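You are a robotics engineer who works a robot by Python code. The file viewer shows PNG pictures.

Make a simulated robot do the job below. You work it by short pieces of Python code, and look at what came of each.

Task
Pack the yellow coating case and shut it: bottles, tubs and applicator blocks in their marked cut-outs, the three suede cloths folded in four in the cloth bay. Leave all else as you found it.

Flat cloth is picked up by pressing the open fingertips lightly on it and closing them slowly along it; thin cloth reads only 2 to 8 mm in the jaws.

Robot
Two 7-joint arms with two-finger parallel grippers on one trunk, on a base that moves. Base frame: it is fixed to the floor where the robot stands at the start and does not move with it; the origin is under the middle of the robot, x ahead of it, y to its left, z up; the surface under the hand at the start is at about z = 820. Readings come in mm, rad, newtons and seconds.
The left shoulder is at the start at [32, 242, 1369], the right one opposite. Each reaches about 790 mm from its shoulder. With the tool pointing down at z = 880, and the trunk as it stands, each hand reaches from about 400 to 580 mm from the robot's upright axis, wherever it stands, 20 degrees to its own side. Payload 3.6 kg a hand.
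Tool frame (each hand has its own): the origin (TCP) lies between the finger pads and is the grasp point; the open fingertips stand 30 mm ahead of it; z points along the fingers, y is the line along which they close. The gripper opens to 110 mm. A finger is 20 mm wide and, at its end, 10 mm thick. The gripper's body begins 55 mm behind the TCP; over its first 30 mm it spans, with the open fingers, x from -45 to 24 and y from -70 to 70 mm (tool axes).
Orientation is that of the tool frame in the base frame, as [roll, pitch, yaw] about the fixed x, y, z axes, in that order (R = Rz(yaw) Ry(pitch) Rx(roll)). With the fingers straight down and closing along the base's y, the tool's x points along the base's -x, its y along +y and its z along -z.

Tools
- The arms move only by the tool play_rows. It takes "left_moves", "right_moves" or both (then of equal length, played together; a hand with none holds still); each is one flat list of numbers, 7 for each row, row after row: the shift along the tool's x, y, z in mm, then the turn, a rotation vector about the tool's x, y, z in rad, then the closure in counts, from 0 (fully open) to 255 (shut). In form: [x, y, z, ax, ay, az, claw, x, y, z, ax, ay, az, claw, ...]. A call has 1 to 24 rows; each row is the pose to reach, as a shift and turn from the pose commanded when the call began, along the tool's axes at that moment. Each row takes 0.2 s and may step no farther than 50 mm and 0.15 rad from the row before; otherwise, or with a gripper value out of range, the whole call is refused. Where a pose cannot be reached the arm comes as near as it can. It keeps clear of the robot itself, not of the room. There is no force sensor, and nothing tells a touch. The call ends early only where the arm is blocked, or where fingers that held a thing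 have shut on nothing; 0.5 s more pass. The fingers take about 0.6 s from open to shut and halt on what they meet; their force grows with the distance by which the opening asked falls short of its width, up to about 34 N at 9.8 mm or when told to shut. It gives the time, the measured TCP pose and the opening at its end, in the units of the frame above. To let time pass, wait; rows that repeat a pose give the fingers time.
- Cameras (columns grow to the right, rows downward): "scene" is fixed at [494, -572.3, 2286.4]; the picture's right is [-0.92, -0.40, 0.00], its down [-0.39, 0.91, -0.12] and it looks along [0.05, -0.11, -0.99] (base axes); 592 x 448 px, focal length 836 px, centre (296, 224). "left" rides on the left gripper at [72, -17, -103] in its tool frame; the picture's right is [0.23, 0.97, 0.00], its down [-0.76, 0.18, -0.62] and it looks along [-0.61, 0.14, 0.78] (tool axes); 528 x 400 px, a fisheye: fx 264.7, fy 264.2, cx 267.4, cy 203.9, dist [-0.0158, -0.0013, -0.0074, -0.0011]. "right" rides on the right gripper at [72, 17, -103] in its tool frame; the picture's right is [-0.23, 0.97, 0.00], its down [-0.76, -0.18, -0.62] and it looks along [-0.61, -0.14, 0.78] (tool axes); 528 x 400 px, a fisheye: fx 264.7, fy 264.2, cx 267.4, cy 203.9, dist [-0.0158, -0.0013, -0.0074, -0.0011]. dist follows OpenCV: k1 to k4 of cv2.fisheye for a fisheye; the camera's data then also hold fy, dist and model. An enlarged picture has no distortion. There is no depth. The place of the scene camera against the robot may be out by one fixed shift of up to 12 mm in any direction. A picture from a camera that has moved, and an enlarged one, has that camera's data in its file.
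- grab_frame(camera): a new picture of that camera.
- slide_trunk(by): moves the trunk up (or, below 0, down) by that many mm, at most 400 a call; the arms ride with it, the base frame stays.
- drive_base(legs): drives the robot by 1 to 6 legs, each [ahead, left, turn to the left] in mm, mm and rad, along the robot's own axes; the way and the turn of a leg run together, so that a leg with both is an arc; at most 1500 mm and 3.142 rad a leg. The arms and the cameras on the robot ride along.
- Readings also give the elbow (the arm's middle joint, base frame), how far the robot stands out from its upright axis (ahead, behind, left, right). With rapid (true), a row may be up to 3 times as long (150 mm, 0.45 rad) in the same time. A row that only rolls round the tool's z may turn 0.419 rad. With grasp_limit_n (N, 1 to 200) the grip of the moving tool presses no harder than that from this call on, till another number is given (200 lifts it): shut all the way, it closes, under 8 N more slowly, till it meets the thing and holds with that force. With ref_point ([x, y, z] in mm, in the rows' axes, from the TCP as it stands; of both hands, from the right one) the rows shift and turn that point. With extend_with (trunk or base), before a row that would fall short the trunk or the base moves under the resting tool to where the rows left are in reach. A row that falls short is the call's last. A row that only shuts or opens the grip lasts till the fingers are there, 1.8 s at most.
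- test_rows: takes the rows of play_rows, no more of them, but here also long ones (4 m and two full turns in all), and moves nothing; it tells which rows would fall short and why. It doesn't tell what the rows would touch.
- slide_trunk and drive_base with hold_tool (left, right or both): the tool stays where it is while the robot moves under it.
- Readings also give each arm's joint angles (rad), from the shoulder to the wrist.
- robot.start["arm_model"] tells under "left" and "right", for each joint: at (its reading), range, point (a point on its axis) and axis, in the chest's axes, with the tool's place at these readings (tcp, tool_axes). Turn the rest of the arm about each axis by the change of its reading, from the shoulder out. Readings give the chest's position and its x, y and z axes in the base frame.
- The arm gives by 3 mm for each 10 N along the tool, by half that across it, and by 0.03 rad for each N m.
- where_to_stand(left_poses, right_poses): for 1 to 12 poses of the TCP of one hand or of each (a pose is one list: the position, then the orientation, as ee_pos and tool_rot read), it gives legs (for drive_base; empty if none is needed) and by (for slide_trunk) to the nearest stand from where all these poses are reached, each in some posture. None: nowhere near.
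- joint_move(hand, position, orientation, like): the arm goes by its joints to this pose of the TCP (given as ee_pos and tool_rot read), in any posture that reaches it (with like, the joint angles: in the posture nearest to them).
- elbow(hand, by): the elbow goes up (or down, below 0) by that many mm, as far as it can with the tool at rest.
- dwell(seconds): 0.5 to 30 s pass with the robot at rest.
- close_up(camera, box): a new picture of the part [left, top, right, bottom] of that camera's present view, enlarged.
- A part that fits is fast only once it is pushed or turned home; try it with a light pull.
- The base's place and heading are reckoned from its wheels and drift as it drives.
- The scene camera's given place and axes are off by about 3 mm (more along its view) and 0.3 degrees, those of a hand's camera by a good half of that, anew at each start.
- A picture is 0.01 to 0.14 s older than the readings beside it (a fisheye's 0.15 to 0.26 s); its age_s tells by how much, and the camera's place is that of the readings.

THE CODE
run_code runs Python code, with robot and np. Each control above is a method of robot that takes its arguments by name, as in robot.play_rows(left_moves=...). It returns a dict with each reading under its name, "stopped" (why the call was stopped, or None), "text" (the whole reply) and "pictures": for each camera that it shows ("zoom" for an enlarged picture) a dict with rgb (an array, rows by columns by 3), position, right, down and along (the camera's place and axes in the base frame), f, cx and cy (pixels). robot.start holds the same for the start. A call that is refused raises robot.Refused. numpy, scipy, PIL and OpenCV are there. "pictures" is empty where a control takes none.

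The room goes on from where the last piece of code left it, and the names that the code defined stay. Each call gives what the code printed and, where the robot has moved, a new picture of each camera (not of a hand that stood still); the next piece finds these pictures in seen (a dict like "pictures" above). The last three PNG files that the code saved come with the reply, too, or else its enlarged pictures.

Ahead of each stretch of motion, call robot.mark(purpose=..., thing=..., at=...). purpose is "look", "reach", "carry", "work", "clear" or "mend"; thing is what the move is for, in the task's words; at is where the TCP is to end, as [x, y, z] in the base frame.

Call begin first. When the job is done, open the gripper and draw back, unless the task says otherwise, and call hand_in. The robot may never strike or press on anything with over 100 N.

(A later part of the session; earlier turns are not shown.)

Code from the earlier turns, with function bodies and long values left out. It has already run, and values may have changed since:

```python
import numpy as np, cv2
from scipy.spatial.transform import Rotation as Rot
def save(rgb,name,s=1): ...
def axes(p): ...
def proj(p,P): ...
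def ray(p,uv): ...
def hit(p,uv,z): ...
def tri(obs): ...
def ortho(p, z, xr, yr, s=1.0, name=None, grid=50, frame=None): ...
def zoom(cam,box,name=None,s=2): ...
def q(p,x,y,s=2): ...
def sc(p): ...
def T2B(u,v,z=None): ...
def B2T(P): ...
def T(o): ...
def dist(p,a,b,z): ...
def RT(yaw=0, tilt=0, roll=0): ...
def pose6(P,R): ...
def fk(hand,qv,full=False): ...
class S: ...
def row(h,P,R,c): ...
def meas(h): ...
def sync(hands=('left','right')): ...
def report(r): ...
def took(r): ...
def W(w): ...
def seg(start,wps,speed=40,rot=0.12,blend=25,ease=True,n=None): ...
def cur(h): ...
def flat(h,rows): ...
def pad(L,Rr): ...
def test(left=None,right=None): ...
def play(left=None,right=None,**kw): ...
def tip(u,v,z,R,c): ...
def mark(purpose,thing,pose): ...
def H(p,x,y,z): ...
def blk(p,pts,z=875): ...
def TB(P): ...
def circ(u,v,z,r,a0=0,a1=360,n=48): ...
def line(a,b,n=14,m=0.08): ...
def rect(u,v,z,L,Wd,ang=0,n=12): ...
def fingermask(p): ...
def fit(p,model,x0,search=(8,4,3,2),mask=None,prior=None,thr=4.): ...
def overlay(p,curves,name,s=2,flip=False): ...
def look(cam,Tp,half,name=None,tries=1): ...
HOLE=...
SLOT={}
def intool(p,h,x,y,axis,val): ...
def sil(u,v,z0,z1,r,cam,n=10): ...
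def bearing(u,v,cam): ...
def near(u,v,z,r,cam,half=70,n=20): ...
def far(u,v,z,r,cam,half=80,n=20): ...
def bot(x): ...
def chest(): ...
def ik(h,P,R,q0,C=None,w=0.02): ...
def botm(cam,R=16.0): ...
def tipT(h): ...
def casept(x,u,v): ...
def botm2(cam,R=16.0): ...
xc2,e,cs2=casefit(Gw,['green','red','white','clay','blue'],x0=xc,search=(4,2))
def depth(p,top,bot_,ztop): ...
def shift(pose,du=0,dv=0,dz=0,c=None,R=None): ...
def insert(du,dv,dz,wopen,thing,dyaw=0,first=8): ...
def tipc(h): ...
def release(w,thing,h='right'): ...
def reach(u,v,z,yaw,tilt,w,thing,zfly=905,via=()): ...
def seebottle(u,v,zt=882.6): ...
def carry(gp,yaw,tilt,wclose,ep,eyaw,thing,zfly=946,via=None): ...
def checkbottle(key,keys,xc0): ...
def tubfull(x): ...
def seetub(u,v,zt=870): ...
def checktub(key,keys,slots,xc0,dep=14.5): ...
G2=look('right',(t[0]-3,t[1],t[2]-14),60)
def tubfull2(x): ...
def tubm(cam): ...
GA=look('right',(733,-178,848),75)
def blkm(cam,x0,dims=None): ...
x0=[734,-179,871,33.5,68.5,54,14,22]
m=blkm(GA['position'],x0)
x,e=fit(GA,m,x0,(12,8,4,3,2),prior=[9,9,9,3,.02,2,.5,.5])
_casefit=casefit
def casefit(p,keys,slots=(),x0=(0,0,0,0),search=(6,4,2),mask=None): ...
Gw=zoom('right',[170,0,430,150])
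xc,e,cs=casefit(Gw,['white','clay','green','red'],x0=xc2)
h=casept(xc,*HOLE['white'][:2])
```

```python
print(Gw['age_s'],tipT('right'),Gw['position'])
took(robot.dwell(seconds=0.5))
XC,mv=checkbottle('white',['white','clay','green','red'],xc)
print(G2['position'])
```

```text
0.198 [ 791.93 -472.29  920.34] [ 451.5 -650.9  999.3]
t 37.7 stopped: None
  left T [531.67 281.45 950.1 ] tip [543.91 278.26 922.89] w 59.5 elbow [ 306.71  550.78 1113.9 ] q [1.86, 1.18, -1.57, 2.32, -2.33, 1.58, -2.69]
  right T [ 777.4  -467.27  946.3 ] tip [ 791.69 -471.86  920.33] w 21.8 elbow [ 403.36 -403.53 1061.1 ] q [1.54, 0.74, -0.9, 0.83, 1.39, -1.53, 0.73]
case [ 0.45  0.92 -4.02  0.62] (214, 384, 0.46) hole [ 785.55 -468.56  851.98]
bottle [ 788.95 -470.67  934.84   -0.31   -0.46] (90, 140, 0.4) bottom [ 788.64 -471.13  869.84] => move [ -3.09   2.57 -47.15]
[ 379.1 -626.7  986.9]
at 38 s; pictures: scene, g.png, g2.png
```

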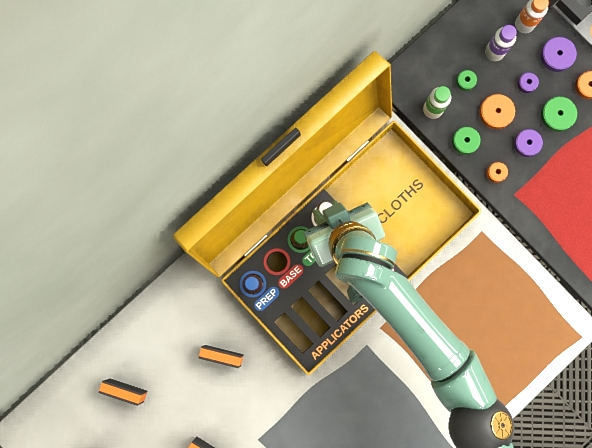

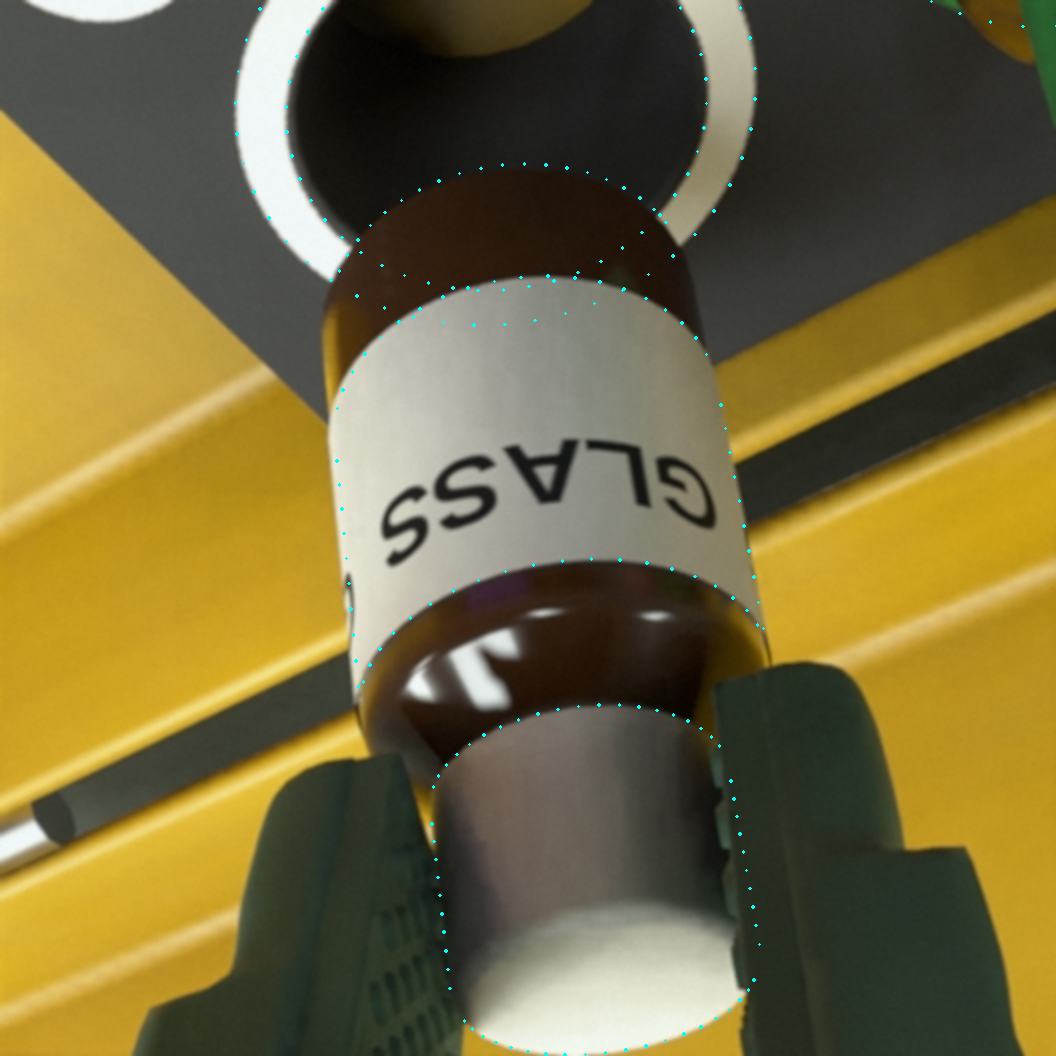

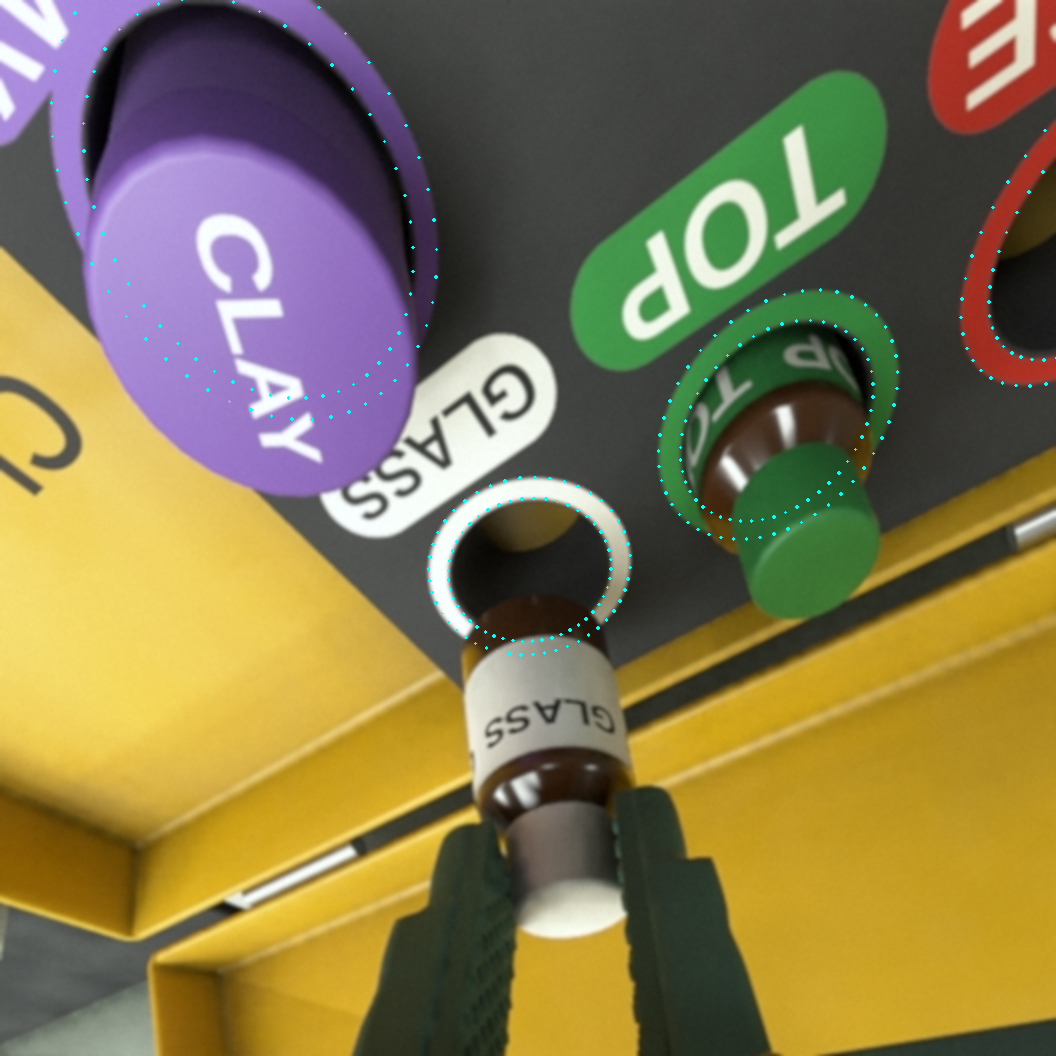

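```python
_seg=seg
def soft(rows):
    """finish a path gently, so that the arm has settled when the picture is taken"""
    a,b=rows[-2],rows[-1]; d=np.linalg.norm(a[0]-b[0])
    f=min(2.0/max(d,1e-6),0.3)
    return rows[:-1]+[(b[0]+(a[0]-b[0])*f,b[1],b[2]),b]
insert(-2.8,2.4,-47.0,36,'GLASS bottle')
G=look('right',(786,-469,865),70,'g2.png')
```

```text
t 39.5 stopped: None
  left T [531.67 281.45 950.2 ] tip [543.91 278.26 922.99] w 59.5 elbow [ 306.82  551.05 1115.  ] q [1.86, 1.18, -1.57, 2.32, -2.33, 1.58, -2.69]
  right T [ 775.16 -464.86  899.1 ] tip [ 789.47 -469.39  873.13] w 21.8 elbow [ 397.07 -406.37 1042.  ] q [1.46, 0.75, -0.94, 0.85, 1.37, -1.41, 0.72]
    right err T [ 0.56  0.   -0.2 ] rot deg [ 0.08 -0.07  0.06]
at 40 s; pictures: scene, right, g2.png
```

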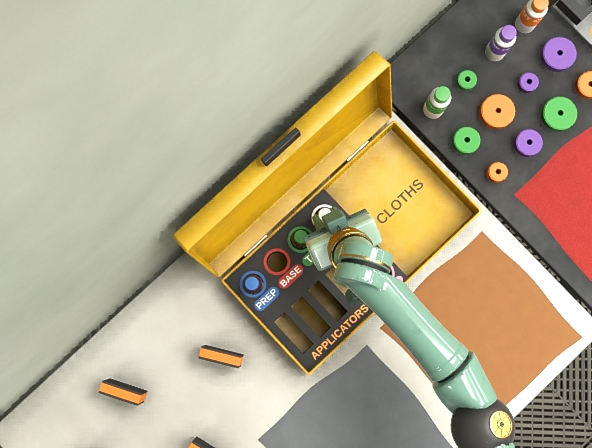

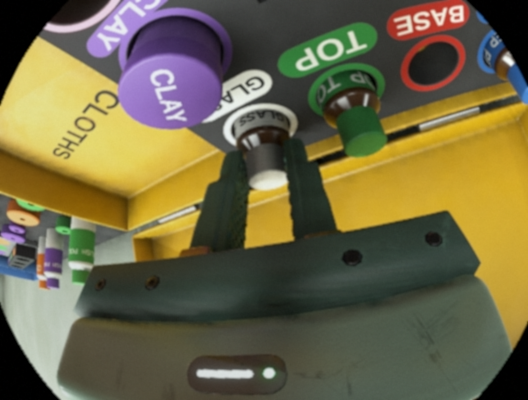

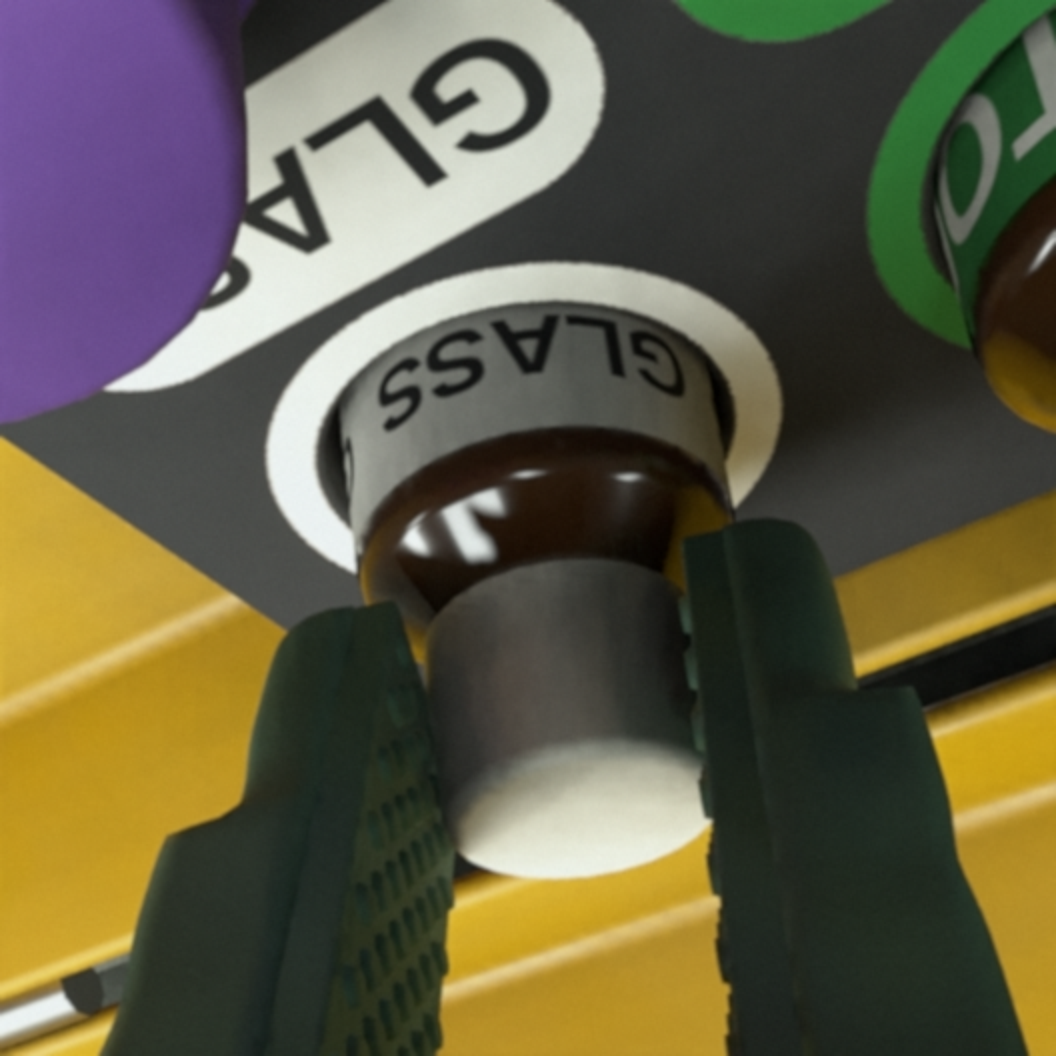

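```python
def reach(u,v,z,yaw,tilt,w,thing,zfly=905,via=()):
    sync(['right']); s=cur('right'); t=tipT('right'); R=RT(yaw,tilt); bz=B2T(-s[1][:,2])
    k=(zfly-t[2])/bz[2]; a=np.radians(yaw); d=(zfly-z)*np.tan(np.radians(tilt))*0.5
    wps=[tip(t[0]+bz[0]*k*0.5,t[1]+bz[1]*k*0.5,zfly,s[1],s[2])]+list(via)+[tip(u-d*np.cos(a),v-d*np.sin(a),zfly,R,W(w))]
    g=tip(u,v,z,R,W(w)); rows=soft(seg(s,wps+[g],speed=40,rot=0.12,blend=10))
    mark('reach',thing,g); play(right=rows)
def carry(gp,yaw,tilt,wclose,ep,eyaw,thing,zfly=946,via=None):
    sync(['right']); c=W(wclose); R=RT(yaw,tilt); Re=RT(eyaw,tilt); s=cur('right')
    g=tip(*gp,R,c); end=tip(*ep,Re,c); first=[]
    if np.linalg.norm(g[0]-s[0])>2.5 or Rot.from_matrix(R@s[1].T).magnitude()>0.03: first=[(g[0],g[1],s[2])]
    d=np.array(ep[:2])-np.array(gp[:2]); d=d/np.linalg.norm(d)
    wps=[tip(gp[0],gp[1],zfly,R,c)]+(via or [])+[tip(ep[0]-d[0]*6,ep[1]-d[1]*6,zfly,Re,c),end]
    rows=first+[g,g]+soft(seg(g,wps,speed=42,blend=16))
    mark('carry',thing,end); play(right=rows)
BD=(68.5,54.8,13.9,21.8)
def seeblock(u,v,ang,zt=872.5,free=False):
    G=look('right',(u,v,850),95); x0=[u,v,zt,ang]; best=None
    for du in (0,-3,3):
        for dz in (0,-3,3):
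            xx=np.array(x0)+[du*np.cos(np.radians(ang)),du*np.sin(np.radians(ang)),dz,0]
            m=blkm(G['position'],xx,BD); x,e=fit(G,m,xx,(8,4,3,2),prior=[9,9,9,3])
            if best is None or e[0]>best[1][0]: best=(x,e,m)
    x,e,m=best; print('block',x,e,'tip',tipT('right'))
    if free:
        m=blkm(G['position'],x); x2,e=fit(G,m,list(x)+list(BD),(3,2),prior=[9,9,9,3,.02,2,.5,.5]); print(x2,e); overlay(G,m(x2),'g.png')
    else: overlay(G,m(x),'g.png')
    return x
release(36,'GLASS bottle')
a=np.radians(33.6)
reach(733.2+3*np.cos(a),-179.2+3*np.sin(a),858.5,33.6,30,42,'applicator block',zfly=910)
xa=seeblock(733.2,-179.4,33.6,free=True)
```

```text
t 40.1 stopped: None
  left T [531.63 281.54 950.1 ] tip [543.87 278.35 922.89] w 59.5 elbow [ 306.82  551.05 1115.  ] q [1.86, 1.18, -1.57, 2.32, -2.33, 1.58, -2.69]
  right T [ 774.54 -464.7   899.4 ] tip [ 788.85 -469.22  873.43] w 35.8 elbow [ 396.1 -406.9 1041.9] q [1.46, 0.75, -0.94, 0.85, 1.37, -1.41, 0.72]
    right err T [-0.06  0.17  0.1 ] rot deg [ 0.08 -0.07  0.06]
t 42.8 stopped: None
  left T [531.63 281.54 950.2 ] tip [543.87 278.35 922.99] w 59.5 elbow [ 306.63  550.97 1114.1 ] q [1.86, 1.18, -1.57, 2.32, -2.33, 1.58, -2.69]
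  right T [ 724.26 -185.81  884.1 ] tip [ 736.78 -177.62  858.1 ] w 41.8 elbow [ 399.19 -383.64  999.9 ] q [1.32, 0.67, -0.98, 1.45, 1.57, -1.5, 0.48]
    right err T [ 1.06  0.03 -0.38] rot deg [-0.09  0.08 -0.26]
block [ 733.7  -180.52  870.1    33.85] (111, 134, 0.34) tip [ 736.78 -177.62  858.1 ]
[ 733.79 -180.5   870.08   33.82   68.5    55.74   13.68   21.9 ] (128, 134, 0.22)
at 43 s; pictures: scene, right, g.png
```

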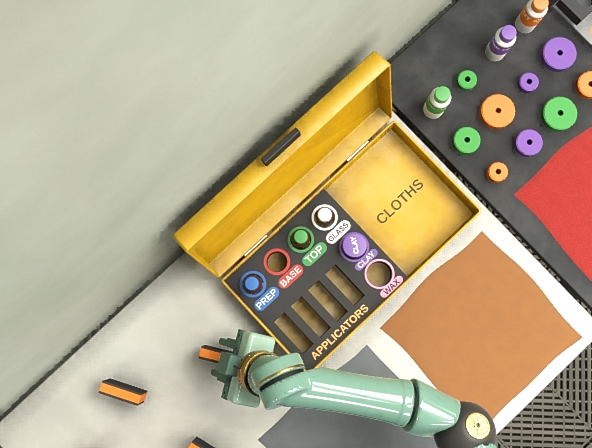

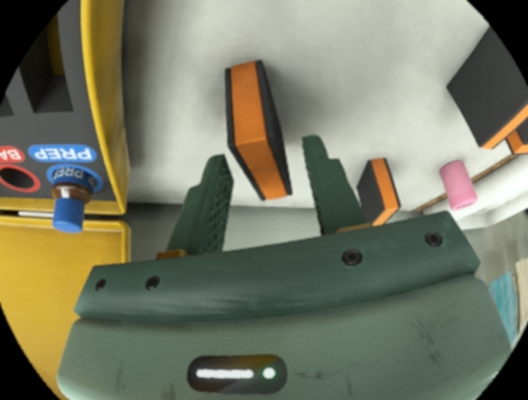

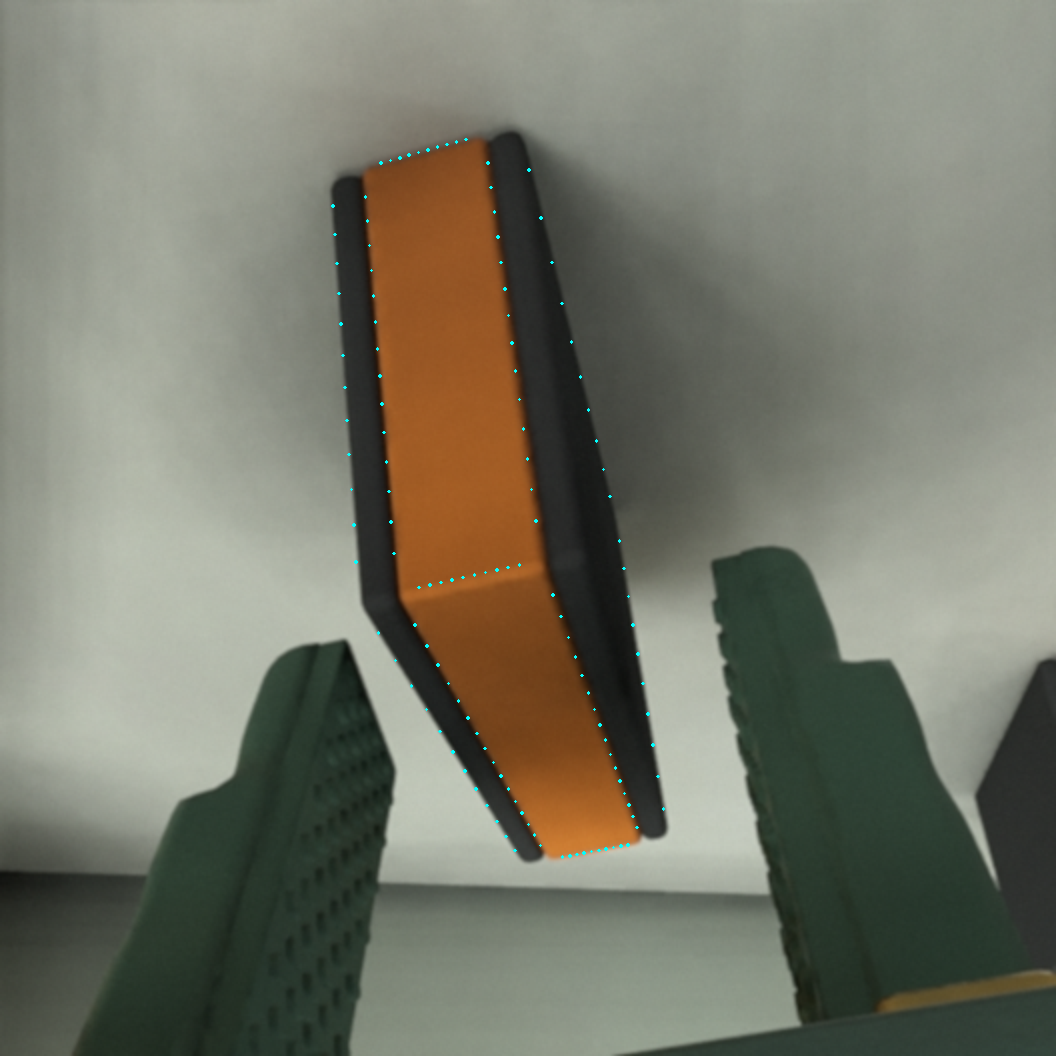

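```python
BD=(68.2,55.3,13.65,21.8)
def checkblock(i,keys,slots,xc0,dep=13):
    took(robot.dwell(seconds=0.5))
    t=tipT('right'); Gw=zoom('right',[150,0,370,170]); xc,e,cs=casefit(Gw,keys,slots,x0=xc0); h=casept(xc,*SLOT[i][:2]); print('case',xc,e,'slot',h,'ang',xc[3]+SLOT[i][4])
    G2=look('right',(t[0]-12,t[1],t[2]-12),85); best=None
    for du in (0,-3,3):
        for dz in (0,-3,3):
            x0=[t[0]-3.5+du,t[1]-.6,t[2]+dep+dz,0.4,0,0]; m=blkm(G2['position'],x0,BD); x,e=fit(G2,m,x0,(8,4,3,2),prior=[9,9,9,3,2,2])
            if best is None or e[0]>best[1][0]: best=(x,e,m)
    x,e,m=best
    b=x[:3]+np.array([-np.radians(x[4])*55,np.radians(x[5])*55,-55]); mv=h-b-[0,0,29.3]
    print('block',x,e,'rel tip',x[:3]-t,'bottom',b,'=> move',mv,'dyaw',xc[3]+SLOT[i][4]-x[3])
    overlay(G2,m(x)+cs,'g.png'); overlay(Gw,cs,'g2.png'); return xc,mv
carry((736.8,-177.7,857.8),33.6,30,14,(680.8,-415.3,908),0.4,'applicator block',zfly=926)
XC,mv=checkblock(3,['clay','wax'],(2,3),(1.1,.4,-4.2,.55))
```

```text
t 45.5 stopped: None
  left T [531.54 281.5  950.2 ] tip [543.77 278.31 922.99] w 59.5 elbow [ 306.63  550.97 1114.1 ] q [1.86, 1.18, -1.57, 2.32, -2.33, 1.58, -2.69]
  right T [ 665.88 -415.44  933.6 ] tip [ 680.92 -415.05  907.64] w 16.5 elbow [ 294.26 -488.15 1049.  ] q [1.27, 1.17, -0.89, 1.61, 1.64, -1.5, 0.78]
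    right err T [ 0.08 -0.03 -0.38] rot deg [ 0.32 -0.22  0.42]
t 46.0 stopped: None
  left T [531.54 281.5  950.2 ] tip [543.77 278.31 922.99] w 59.5 elbow [ 306.63  550.97 1114.1 ] q [1.86, 1.18, -1.57, 2.32, -2.33, 1.58, -2.69]
  right T [ 665.89 -415.21  933.5 ] tip [ 680.93 -414.89  907.54] w 16.5 elbow [ 294.26 -488.15 1049.  ] q [1.27, 1.17, -0.89, 1.61, 1.64, -1.5, 0.78]
case [ 1.9  -0.75 -5.13  0.5 ] (192, 264, 0.4) slot [ 678.21 -417.01  850.87] ang 0.37395273051197636
block [ 678.33 -416.78  919.83    0.48    2.27    0.52] (80, 134, 0.32) rel tip [-2.6  -1.89 12.29] bottom [ 676.15 -416.28  864.83] => move [  2.06  -0.73 -43.25] dyaw -0.11092087624440233
at 46 s; pictures: scene, right, g.png, g2.png
```

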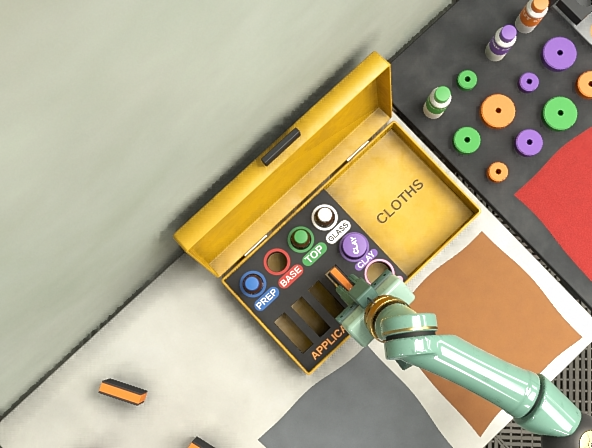

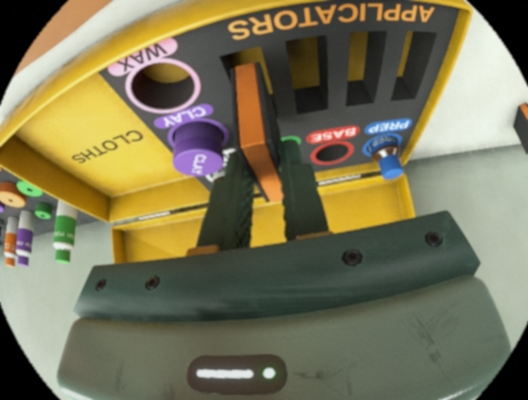

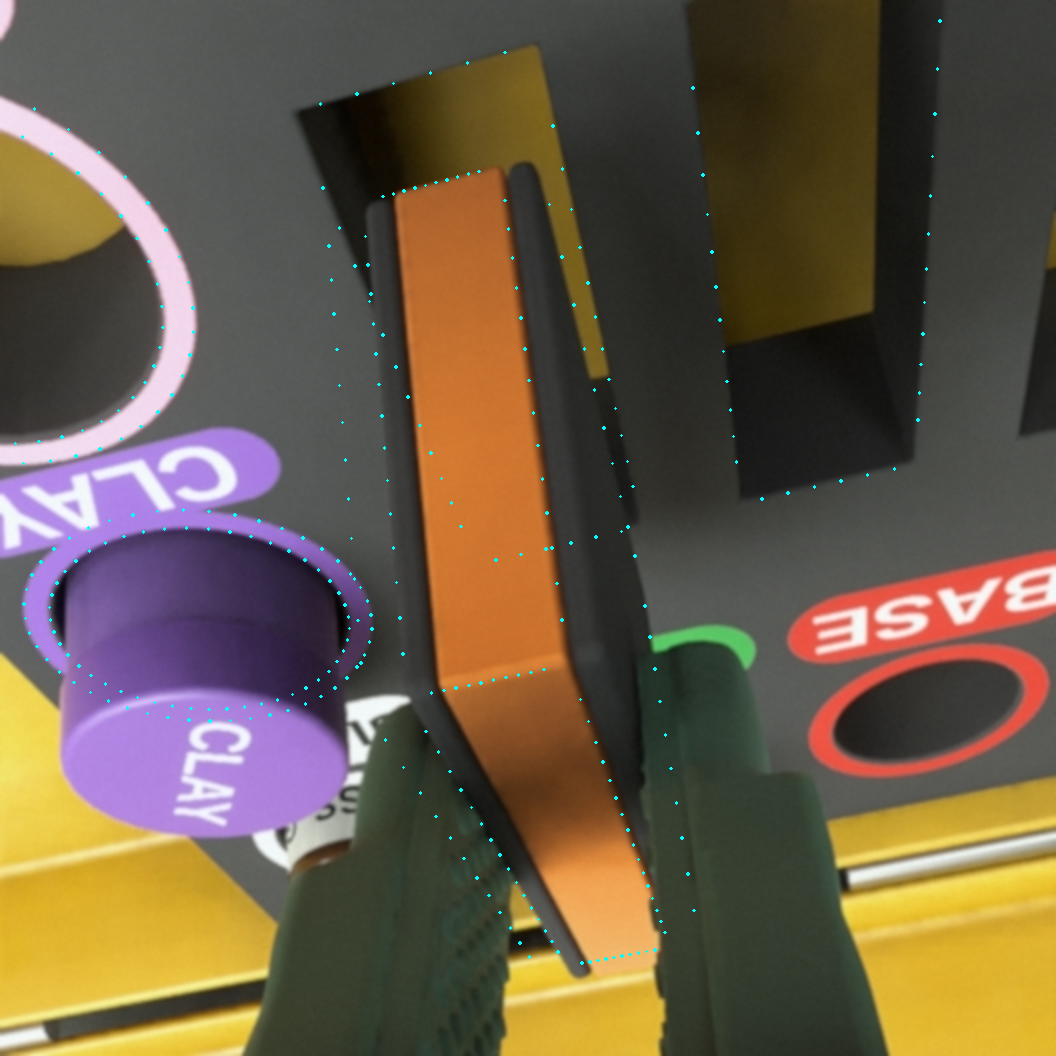

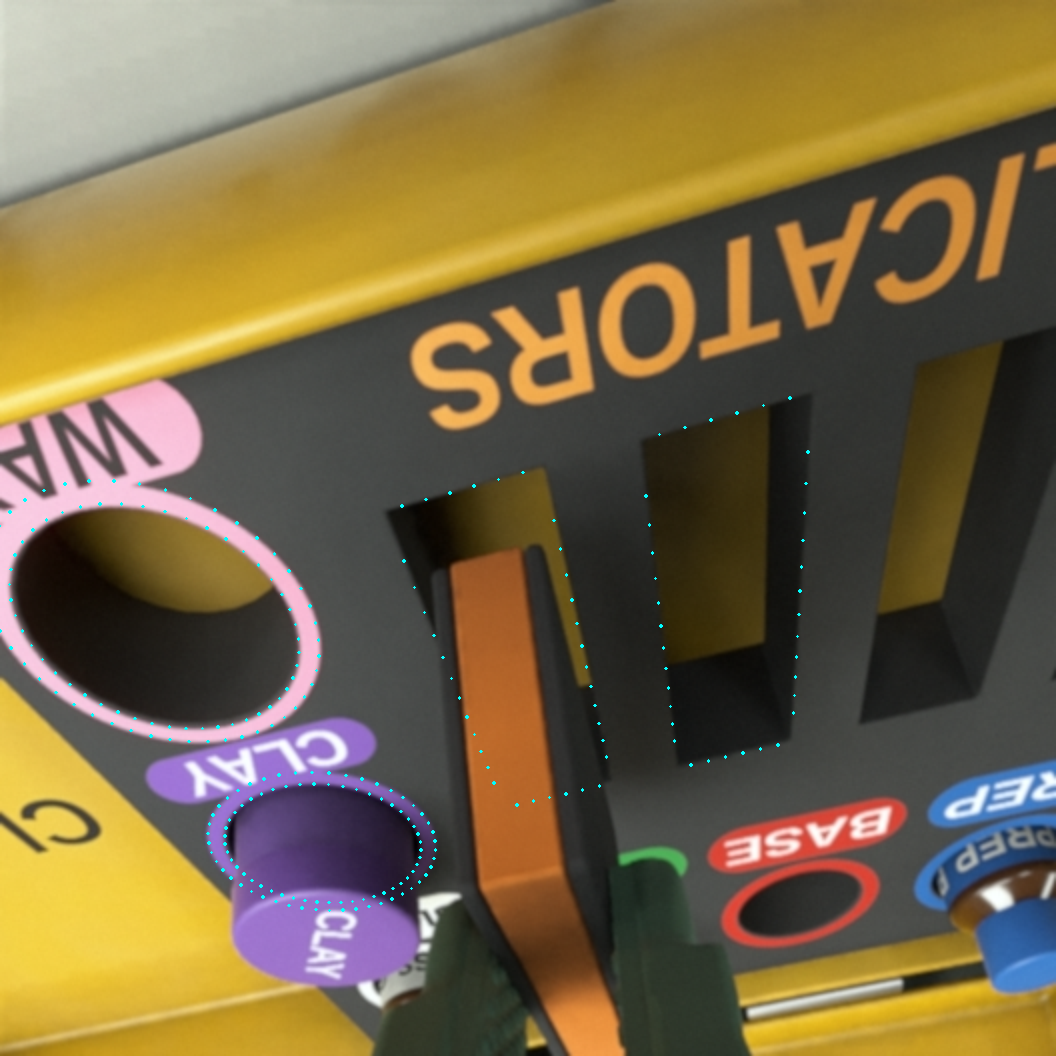

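```python
def orangeimg(p):
    im=p['rgb'].astype(float); r,g,b=im[...,0],im[...,1],im[...,2]
    s=np.clip((r-g*1.22),0,None); s=255*np.tanh(s/25)
    return {**p,'rgb':np.stack([s,s,s],-1)}
def corem(dims):
    L,Hh,Tc=dims
    def m(x):
        a=np.radians(x[3]); e1=np.array([np.cos(a),np.sin(a),0]); e2=np.array([-np.sin(a),np.cos(a),0]); e3=np.array([0,0,1.])
        M=Rot.from_rotvec(np.radians(x[4])*e2+np.radians(x[5])*e1).as_matrix(); e1,e2,e3=M@e1,M@e2,M@e3
        c=np.array(x[:3]); K=lambda i,j,k: c+e1*i+e2*j+e3*k; cs=[]
        for s in(1,-1): cs+=[line(K(-L/2,s*Tc/2,0),K(L/2,s*Tc/2,0),16),line(K(-L/2,s*Tc/2,0),K(-L/2,s*Tc/2,-Hh),16)]
        return cs+[line(K(L/2,-Tc/2,0),K(L/2,Tc/2,0),10,.2),line(K(-L/2,-Tc/2,-Hh),K(-L/2,Tc/2,-Hh),10,.2)]
    return m
def fitcore(G,x0,prior=(9,9,9,3,1.5,1.5)):
    O=orangeimg(G); m=corem(BD[:3]); x,e=fit(O,m,x0,(20,12,6,3),prior=list(prior))
    # the colour edges of the plain picture settle it, with the top's near edge
    def m2(x):
        cs=m(x); return cs+[line((cs[1][0]-(cs[1][-1]-cs[1][0])*(.08/.84))+[.3,0,-.3],(cs[3][0]-(cs[3][-1]-cs[3][0])*(.08/.84))+[.3,0,-.3],10,.2)]
    x2,e2=fit(G,m2,x,(2,2),prior=list(prior),thr=2)
    return x,e,x2,e2,m2
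t=tipT('right'); G2=look('right',(t[0]-12,t[1],t[2]-12),90)
x,e,x2,e2,m=fitcore(G2,[t[0]-3.5,t[1]-.6,t[2]+13,.4,0,0]); print(x,e,x2,e2,x2[:3]-t)
h=casept(XC,*SLOT[3][:2])
for xx in (x,x2):
    b=xx[:3]+np.array([-np.radians(xx[4])*55,np.radians(xx[5])*55,-55]); print(b,h-b-[0,0,29.3])
overlay(G2,m(x2),'g.png')
```

```text
[ 671.16 -416.72  916.76    0.11  -12.2     1.67] (30, 84, 0.96) [ 671.34 -417.26  917.09    0.78  -12.12    3.53] (41, 94, 1.07) [-9.59 -2.37  9.55]
[ 682.88 -415.12  861.76] [ -4.67  -1.9  -40.19]
[ 682.98 -413.87  862.09] [ -4.77  -3.14 -40.52]
at 46 s; pictures: g.png
```

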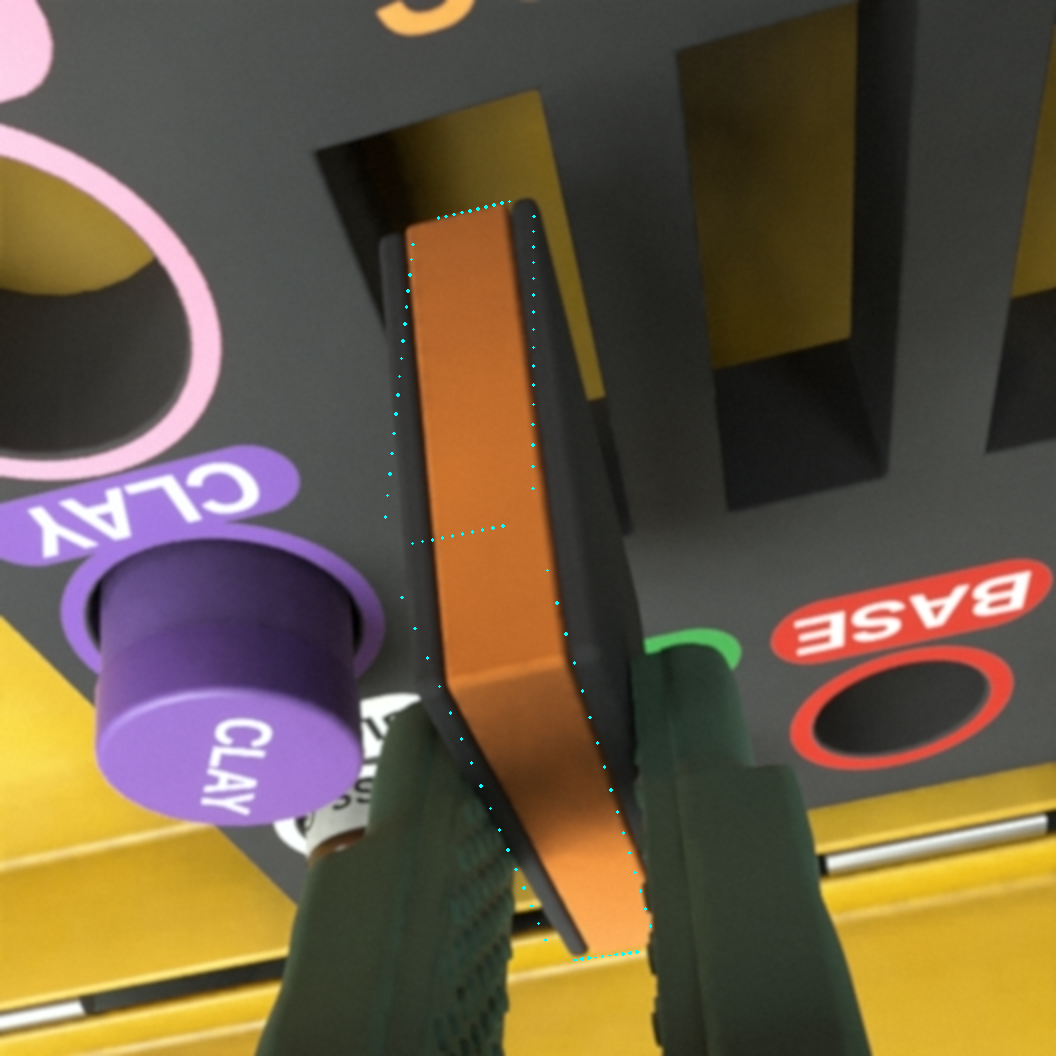

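```python
def corem2(x):
    L,Hh,Tc=BD[0],BD[1],x[6]
    a=np.radians(x[3]); e1=np.array([np.cos(a),np.sin(a),0]); e2=np.array([-np.sin(a),np.cos(a),0]); e3=np.array([0,0,1.])
    M=Rot.from_rotvec(np.radians(x[4])*e2+np.radians(x[5])*e1).as_matrix(); e1,e2,e3=M@e1,M@e2,M@e3
    c=np.array(x[:3]); K=lambda i,j,k: c+e1*i+e2*j+e3*k; cs=[]
    for s in(1,-1): cs+=[line(K(-L/2,s*Tc/2,0),K(L/2 if s<0 else 10,s*Tc/2,0),16),line(K(-L/2,s*Tc/2,0),K(-L/2,s*Tc/2,-Hh),16)]
    return cs+[line(K(L/2,-Tc/2,0),K(L/2,Tc/2,0),10,.25),line(K(-L/2,-Tc/2,-Hh),K(-L/2,Tc/2,-Hh),10,.25),line(K(-L/2+.3,-Tc/2,-.3),K(-L/2+.3,Tc/2,-.3),10,.25)]
def fitcore(G,x0):
    pr=[2,5,2,2,.5,1,3]
    x,e=fit(orangeimg(G),lambda x:corem2(x)[:-1],x0,(16,8,4),prior=pr)
    best=None
    for d in (-2,0,2):
        xx=x+np.array([d,0,-d*.6,0,0,0,0]); r=fit(G,corem2,xx,(4,3,2),prior=[4,5,4,2,1,1,3],thr=2)
        if best is None or r[1][0]>best[1][0]: best=r
    return x,best
x,(x2,e2)=fitcore(G2,[t[0]-3.5,t[1]-.6,t[2]+12.5,.6,0,0,10]); print(x,x2,e2,x2[:3]-t)
for xx in (x,x2):
    b=xx[:3]+np.array([-np.radians(xx[4])*55,np.radians(xx[5])*55,-55]); print(b,h-b-[0,0,29.3])
overlay(G2,corem2(x2),'g.png')
```

```text
[ 675.14 -414.68  922.28    0.81    0.29    0.46   11.09] [ 675.16 -414.7   922.3     0.95   -0.25    0.42   10.36] (92, 94, 0.24) [-5.77  0.18 14.76]
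[ 674.86 -414.24  867.28] [  3.35  -2.78 -45.7 ]
[ 675.4 -414.3  867.3] [  2.81  -2.71 -45.73]
at 46 s; pictures: g.png
```

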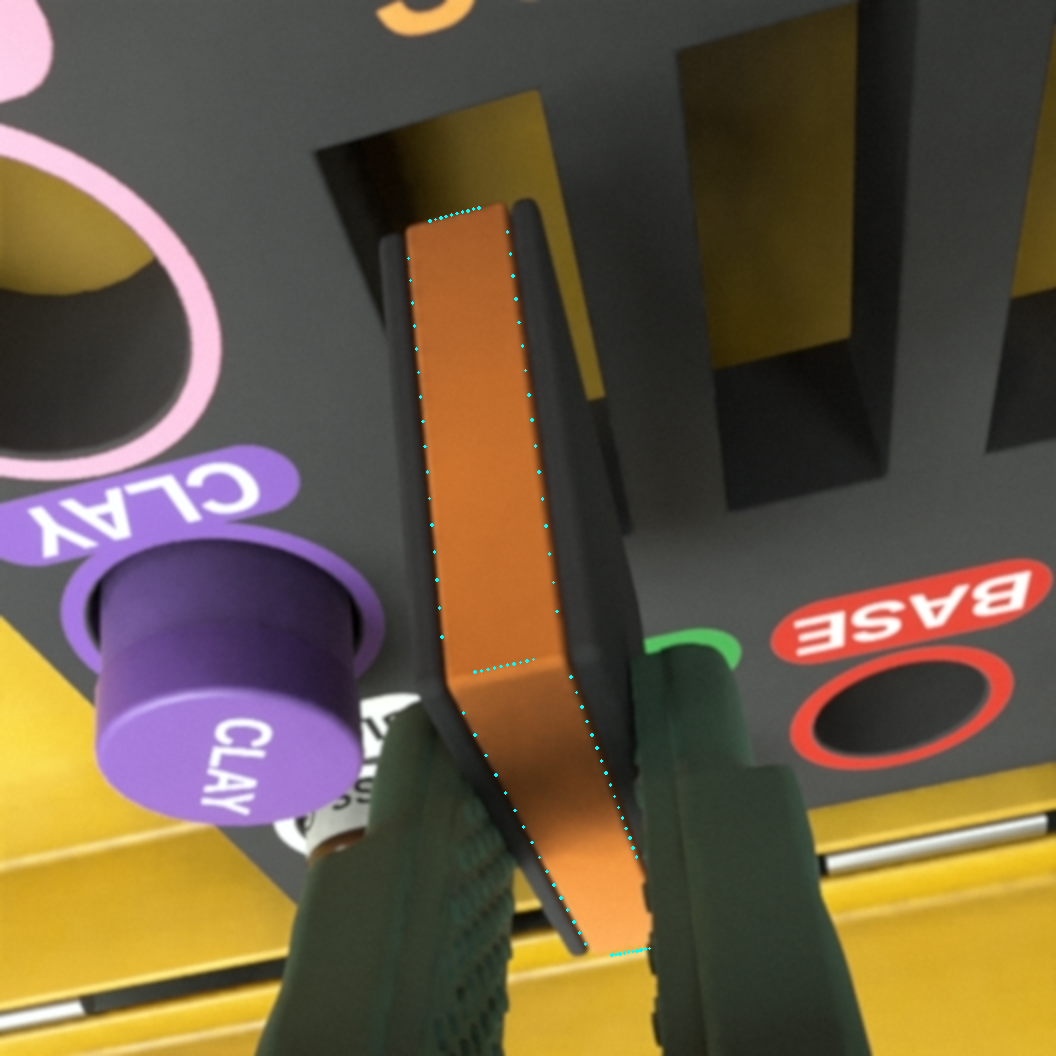

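```python
insert(2.4,-2.3,-45.1,30,'applicator block',dyaw=-0.5,first=6)
G=look('right',(670,-416,860),85,'g2.png')
```

```text
t 47.7 stopped: None
  left T [531.54 281.5  950.2 ] tip [543.77 278.31 922.99] w 59.5 elbow [ 306.63  550.97 1114.1 ] q [1.86, 1.18, -1.57, 2.32, -2.33, 1.58, -2.69]
  right T [ 668.75 -418.01  888.4 ] tip [ 683.76 -417.83  862.43] w 16.5 elbow [ 291.87 -485.92 1035.1 ] q [1.18, 1.15, -0.91, 1.58, 1.55, -1.38, 0.75]
    right err T [ 0.45 -0.63  0.  ] rot deg [ 0.11  0.01 -0.24]
at 48 s; pictures: scene, right, g2.png
```

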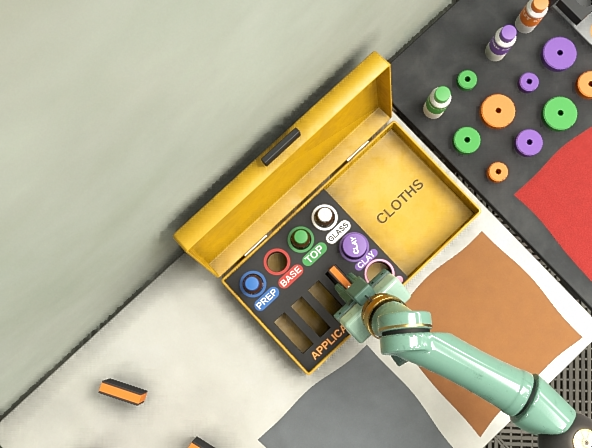

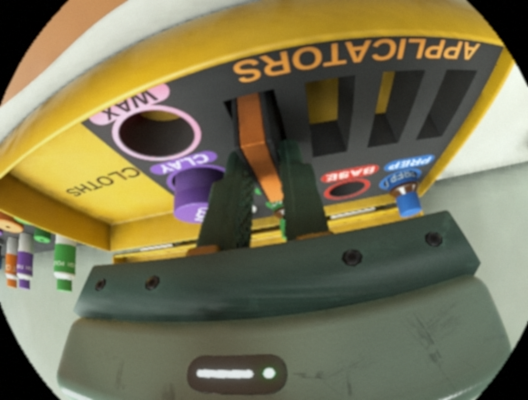

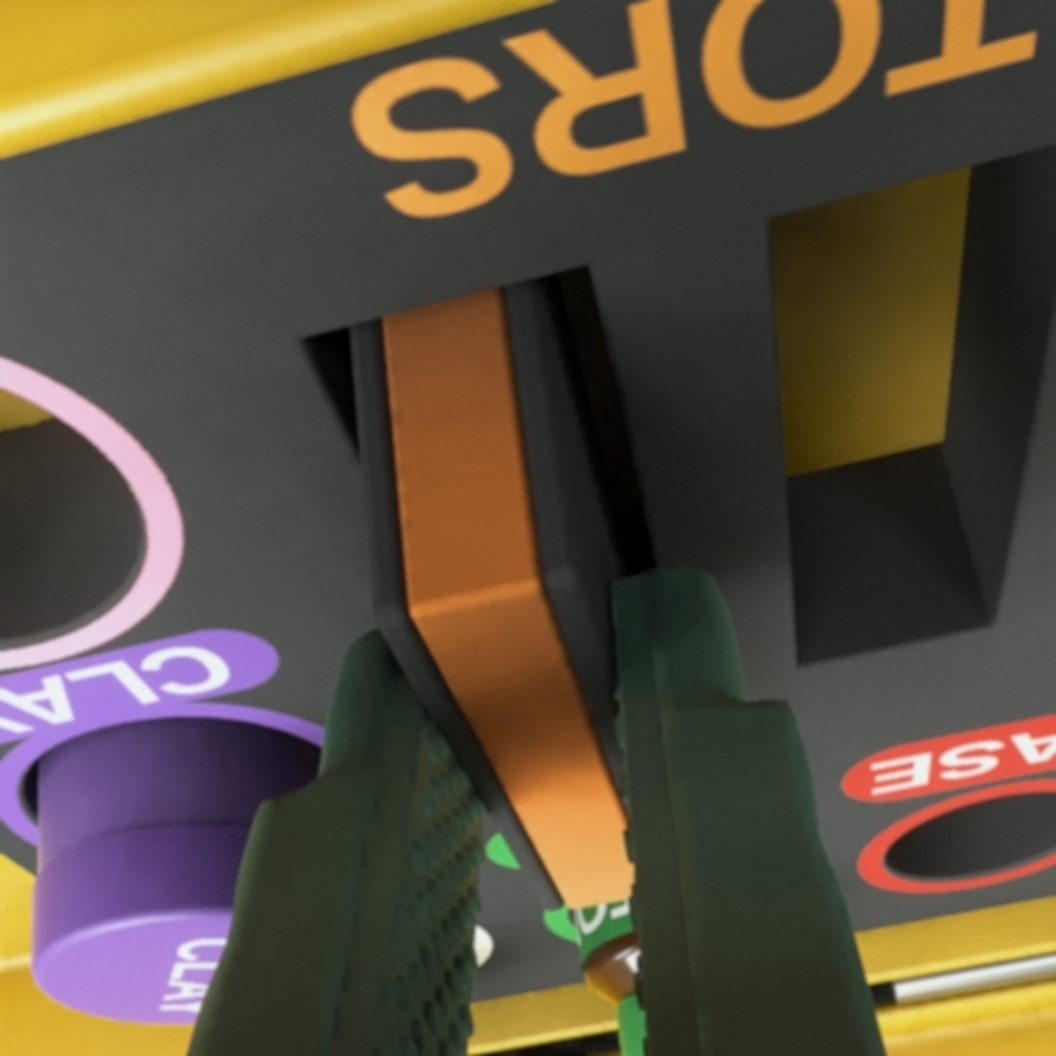

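```python
release(29,'applicator block')
def reachblock(u,v,ang,tilt=30,z=858,**k):
    a=np.radians(ang); o=3.5*tilt/30
    reach(u+o*np.cos(a),v+o*np.sin(a),z,ang,tilt,42,'applicator block',**k)
    return seeblock(u,v,ang,871.5)
xc_=reachblock(626.5,-53.5,15.6,zfly=902)
```

```text
t 48.3 stopped: None
  left T [531.63 281.54 950.2 ] tip [543.87 278.35 922.99] w 59.5 elbow [ 306.63  550.97 1114.1 ] q [1.86, 1.18, -1.57, 2.32, -2.33, 1.58, -2.69]
  right T [ 668.27 -416.91  888.5 ] tip [ 683.28 -416.73  862.53] w 28.5 elbow [ 291.87 -485.92 1035.1 ] q [1.18, 1.15, -0.91, 1.58, 1.55, -1.38, 0.75]
    right err T [-0.03  0.47  0.1 ] rot deg [ 0.11  0.01 -0.24]
t 51.4 stopped: None
  left T [531.59 281.63 950.2 ] tip [543.83 278.45 922.99] w 59.5 elbow [ 306.82  551.05 1115.1 ] q [1.86, 1.18, -1.57, 2.32, -2.33, 1.58, -2.69]
  right T [616.54 -57.2  882.2 ] tip [631.03 -53.28 856.23] w 41.5 elbow [ 419.87 -346.19  993.  ] q [1.35, 0.54, -1.23, 1.93, 1.38, -1.82, 1.55]
    right err T [ 1.12 -0.61 -1.78] rot deg [-0.28  0.01  0.03]
block [627.89 -53.11 871.87  15.78] (100, 134, 0.47) tip [631.03 -53.28 856.23]
at 51 s; pictures: scene, right, g.png
```

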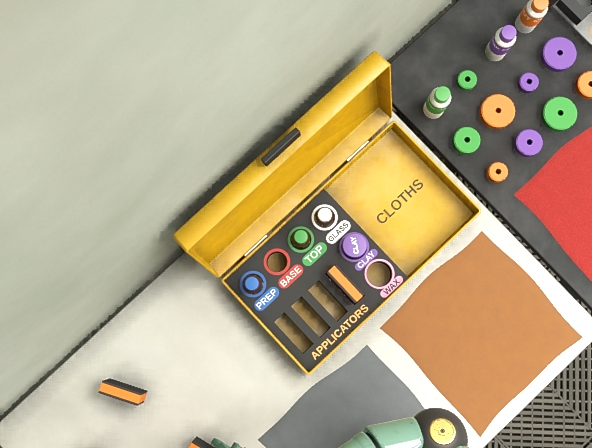

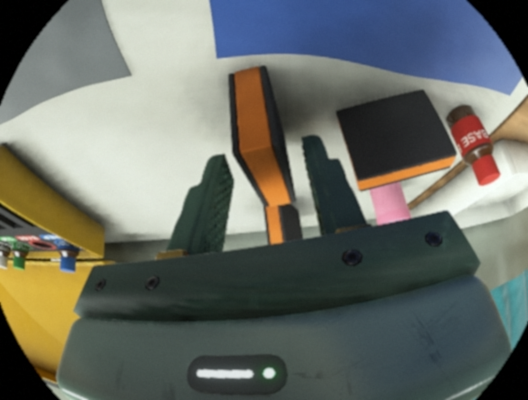

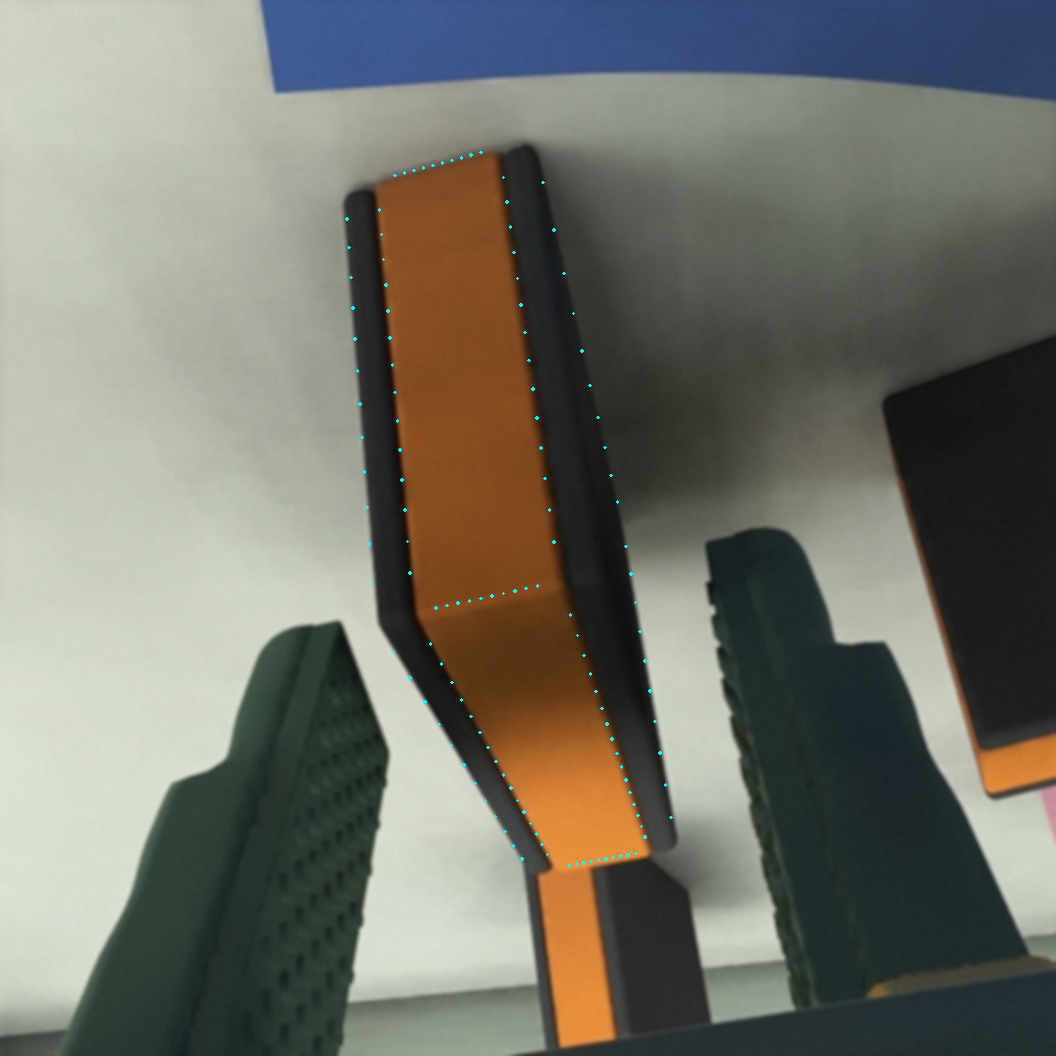

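```python
GD=look('right',(623,36,848),70); x0=[624,36,872,-63.4]; m=blkm(GD['position'],x0,BD); XD,e=fit(GD,m,x0,(12,8,4,3,2),prior=[9,9,2,3]); print('D',XD,e); overlay(GD,m(XD),'gd.png')
def checkblock(i,keys,slots,xc0,dep=14,off=4.5):
    took(robot.dwell(seconds=0.5))
    t=tipT('right'); Gw=zoom('right',[150,0,390,170]); xc,e,cs=casefit(Gw,keys,slots,x0=xc0); h=casept(xc,*SLOT[i][:2]); print('case',xc,e,'slot',h,'ang',xc[3]+SLOT[i][4])
    G2=look('right',(t[0]-12,t[1],t[2]-12),90)
    x1,(x,e)=fitcore(G2,[t[0]-off,t[1]-.3,t[2]+dep,.6,0,0,11])
    b=x[:3]+np.array([-np.radians(x[4])*55,np.radians(x[5])*55,-55]); mv=h-b-[0,0,29.3]
    print('block',x,e,'rel tip',x[:3]-t,'bottom',b,'=> move',mv,'dyaw',xc[3]+SLOT[i][4]-x[3])
    overlay(G2,corem2(x)+cs,'g.png'); overlay(Gw,cs,'g2.png'); return xc,mv
carry((630.7,-52.1,857.6),15.7,30,15,(682.6,-376.8,908),0.3,'applicator block',zfly=930)
XC,mv=checkblock(2,['red','wax'],(0,1,2),XC)
```

```text
D [624.33  33.57 872.34 -61.88] (114, 134, 0.51)
t 54.6 stopped: None
  left T [531.59 281.63 950.2 ] tip [543.83 278.45 922.99] w 59.5 elbow [ 306.82  551.05 1115.1 ] q [1.86, 1.18, -1.57, 2.32, -2.33, 1.58, -2.69]
  right T [ 666.42 -377.04  933.7 ] tip [ 681.38 -377.05  907.7 ] w 17.5 elbow [ 306.17 -480.68 1044.1 ] q [1.28, 1.12, -0.91, 1.69, 1.59, -1.57, 0.93]
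    right err T [-1.18 -0.16 -0.28] rot deg [-0.13  0.15 -0.03]
t 55.1 stopped: None
  left T [531.63 281.54 950.2 ] tip [543.87 278.35 922.99] w 59.5 elbow [ 306.82  551.05 1115.1 ] q [1.86, 1.18, -1.58, 2.32, -2.33, 1.58, -2.69]
  right T [ 666.46 -377.13  933.5 ] tip [ 681.41 -377.14  907.5 ] w 17.5 elbow [ 306.17 -480.68 1044.1 ] q [1.28, 1.12, -0.91, 1.69, 1.59, -1.57, 0.94]
case [ 2.55 -0.75 -5.04  0.41] (143, 300, 0.53) slot [ 678.64 -376.94  850.96] ang 0.2830562588489415
block [ 677.83 -376.9   924.57    0.16   -0.28   -0.06   10.93] (93, 94, 0.22) rel tip [-3.58  0.24 17.08] bottom [ 678.1  -376.96  869.57] => move [  0.54   0.02 -47.91] dyaw 0.11952166725769184
at 55 s; pictures: scene, right, gd.png, g.png, g2.png
```

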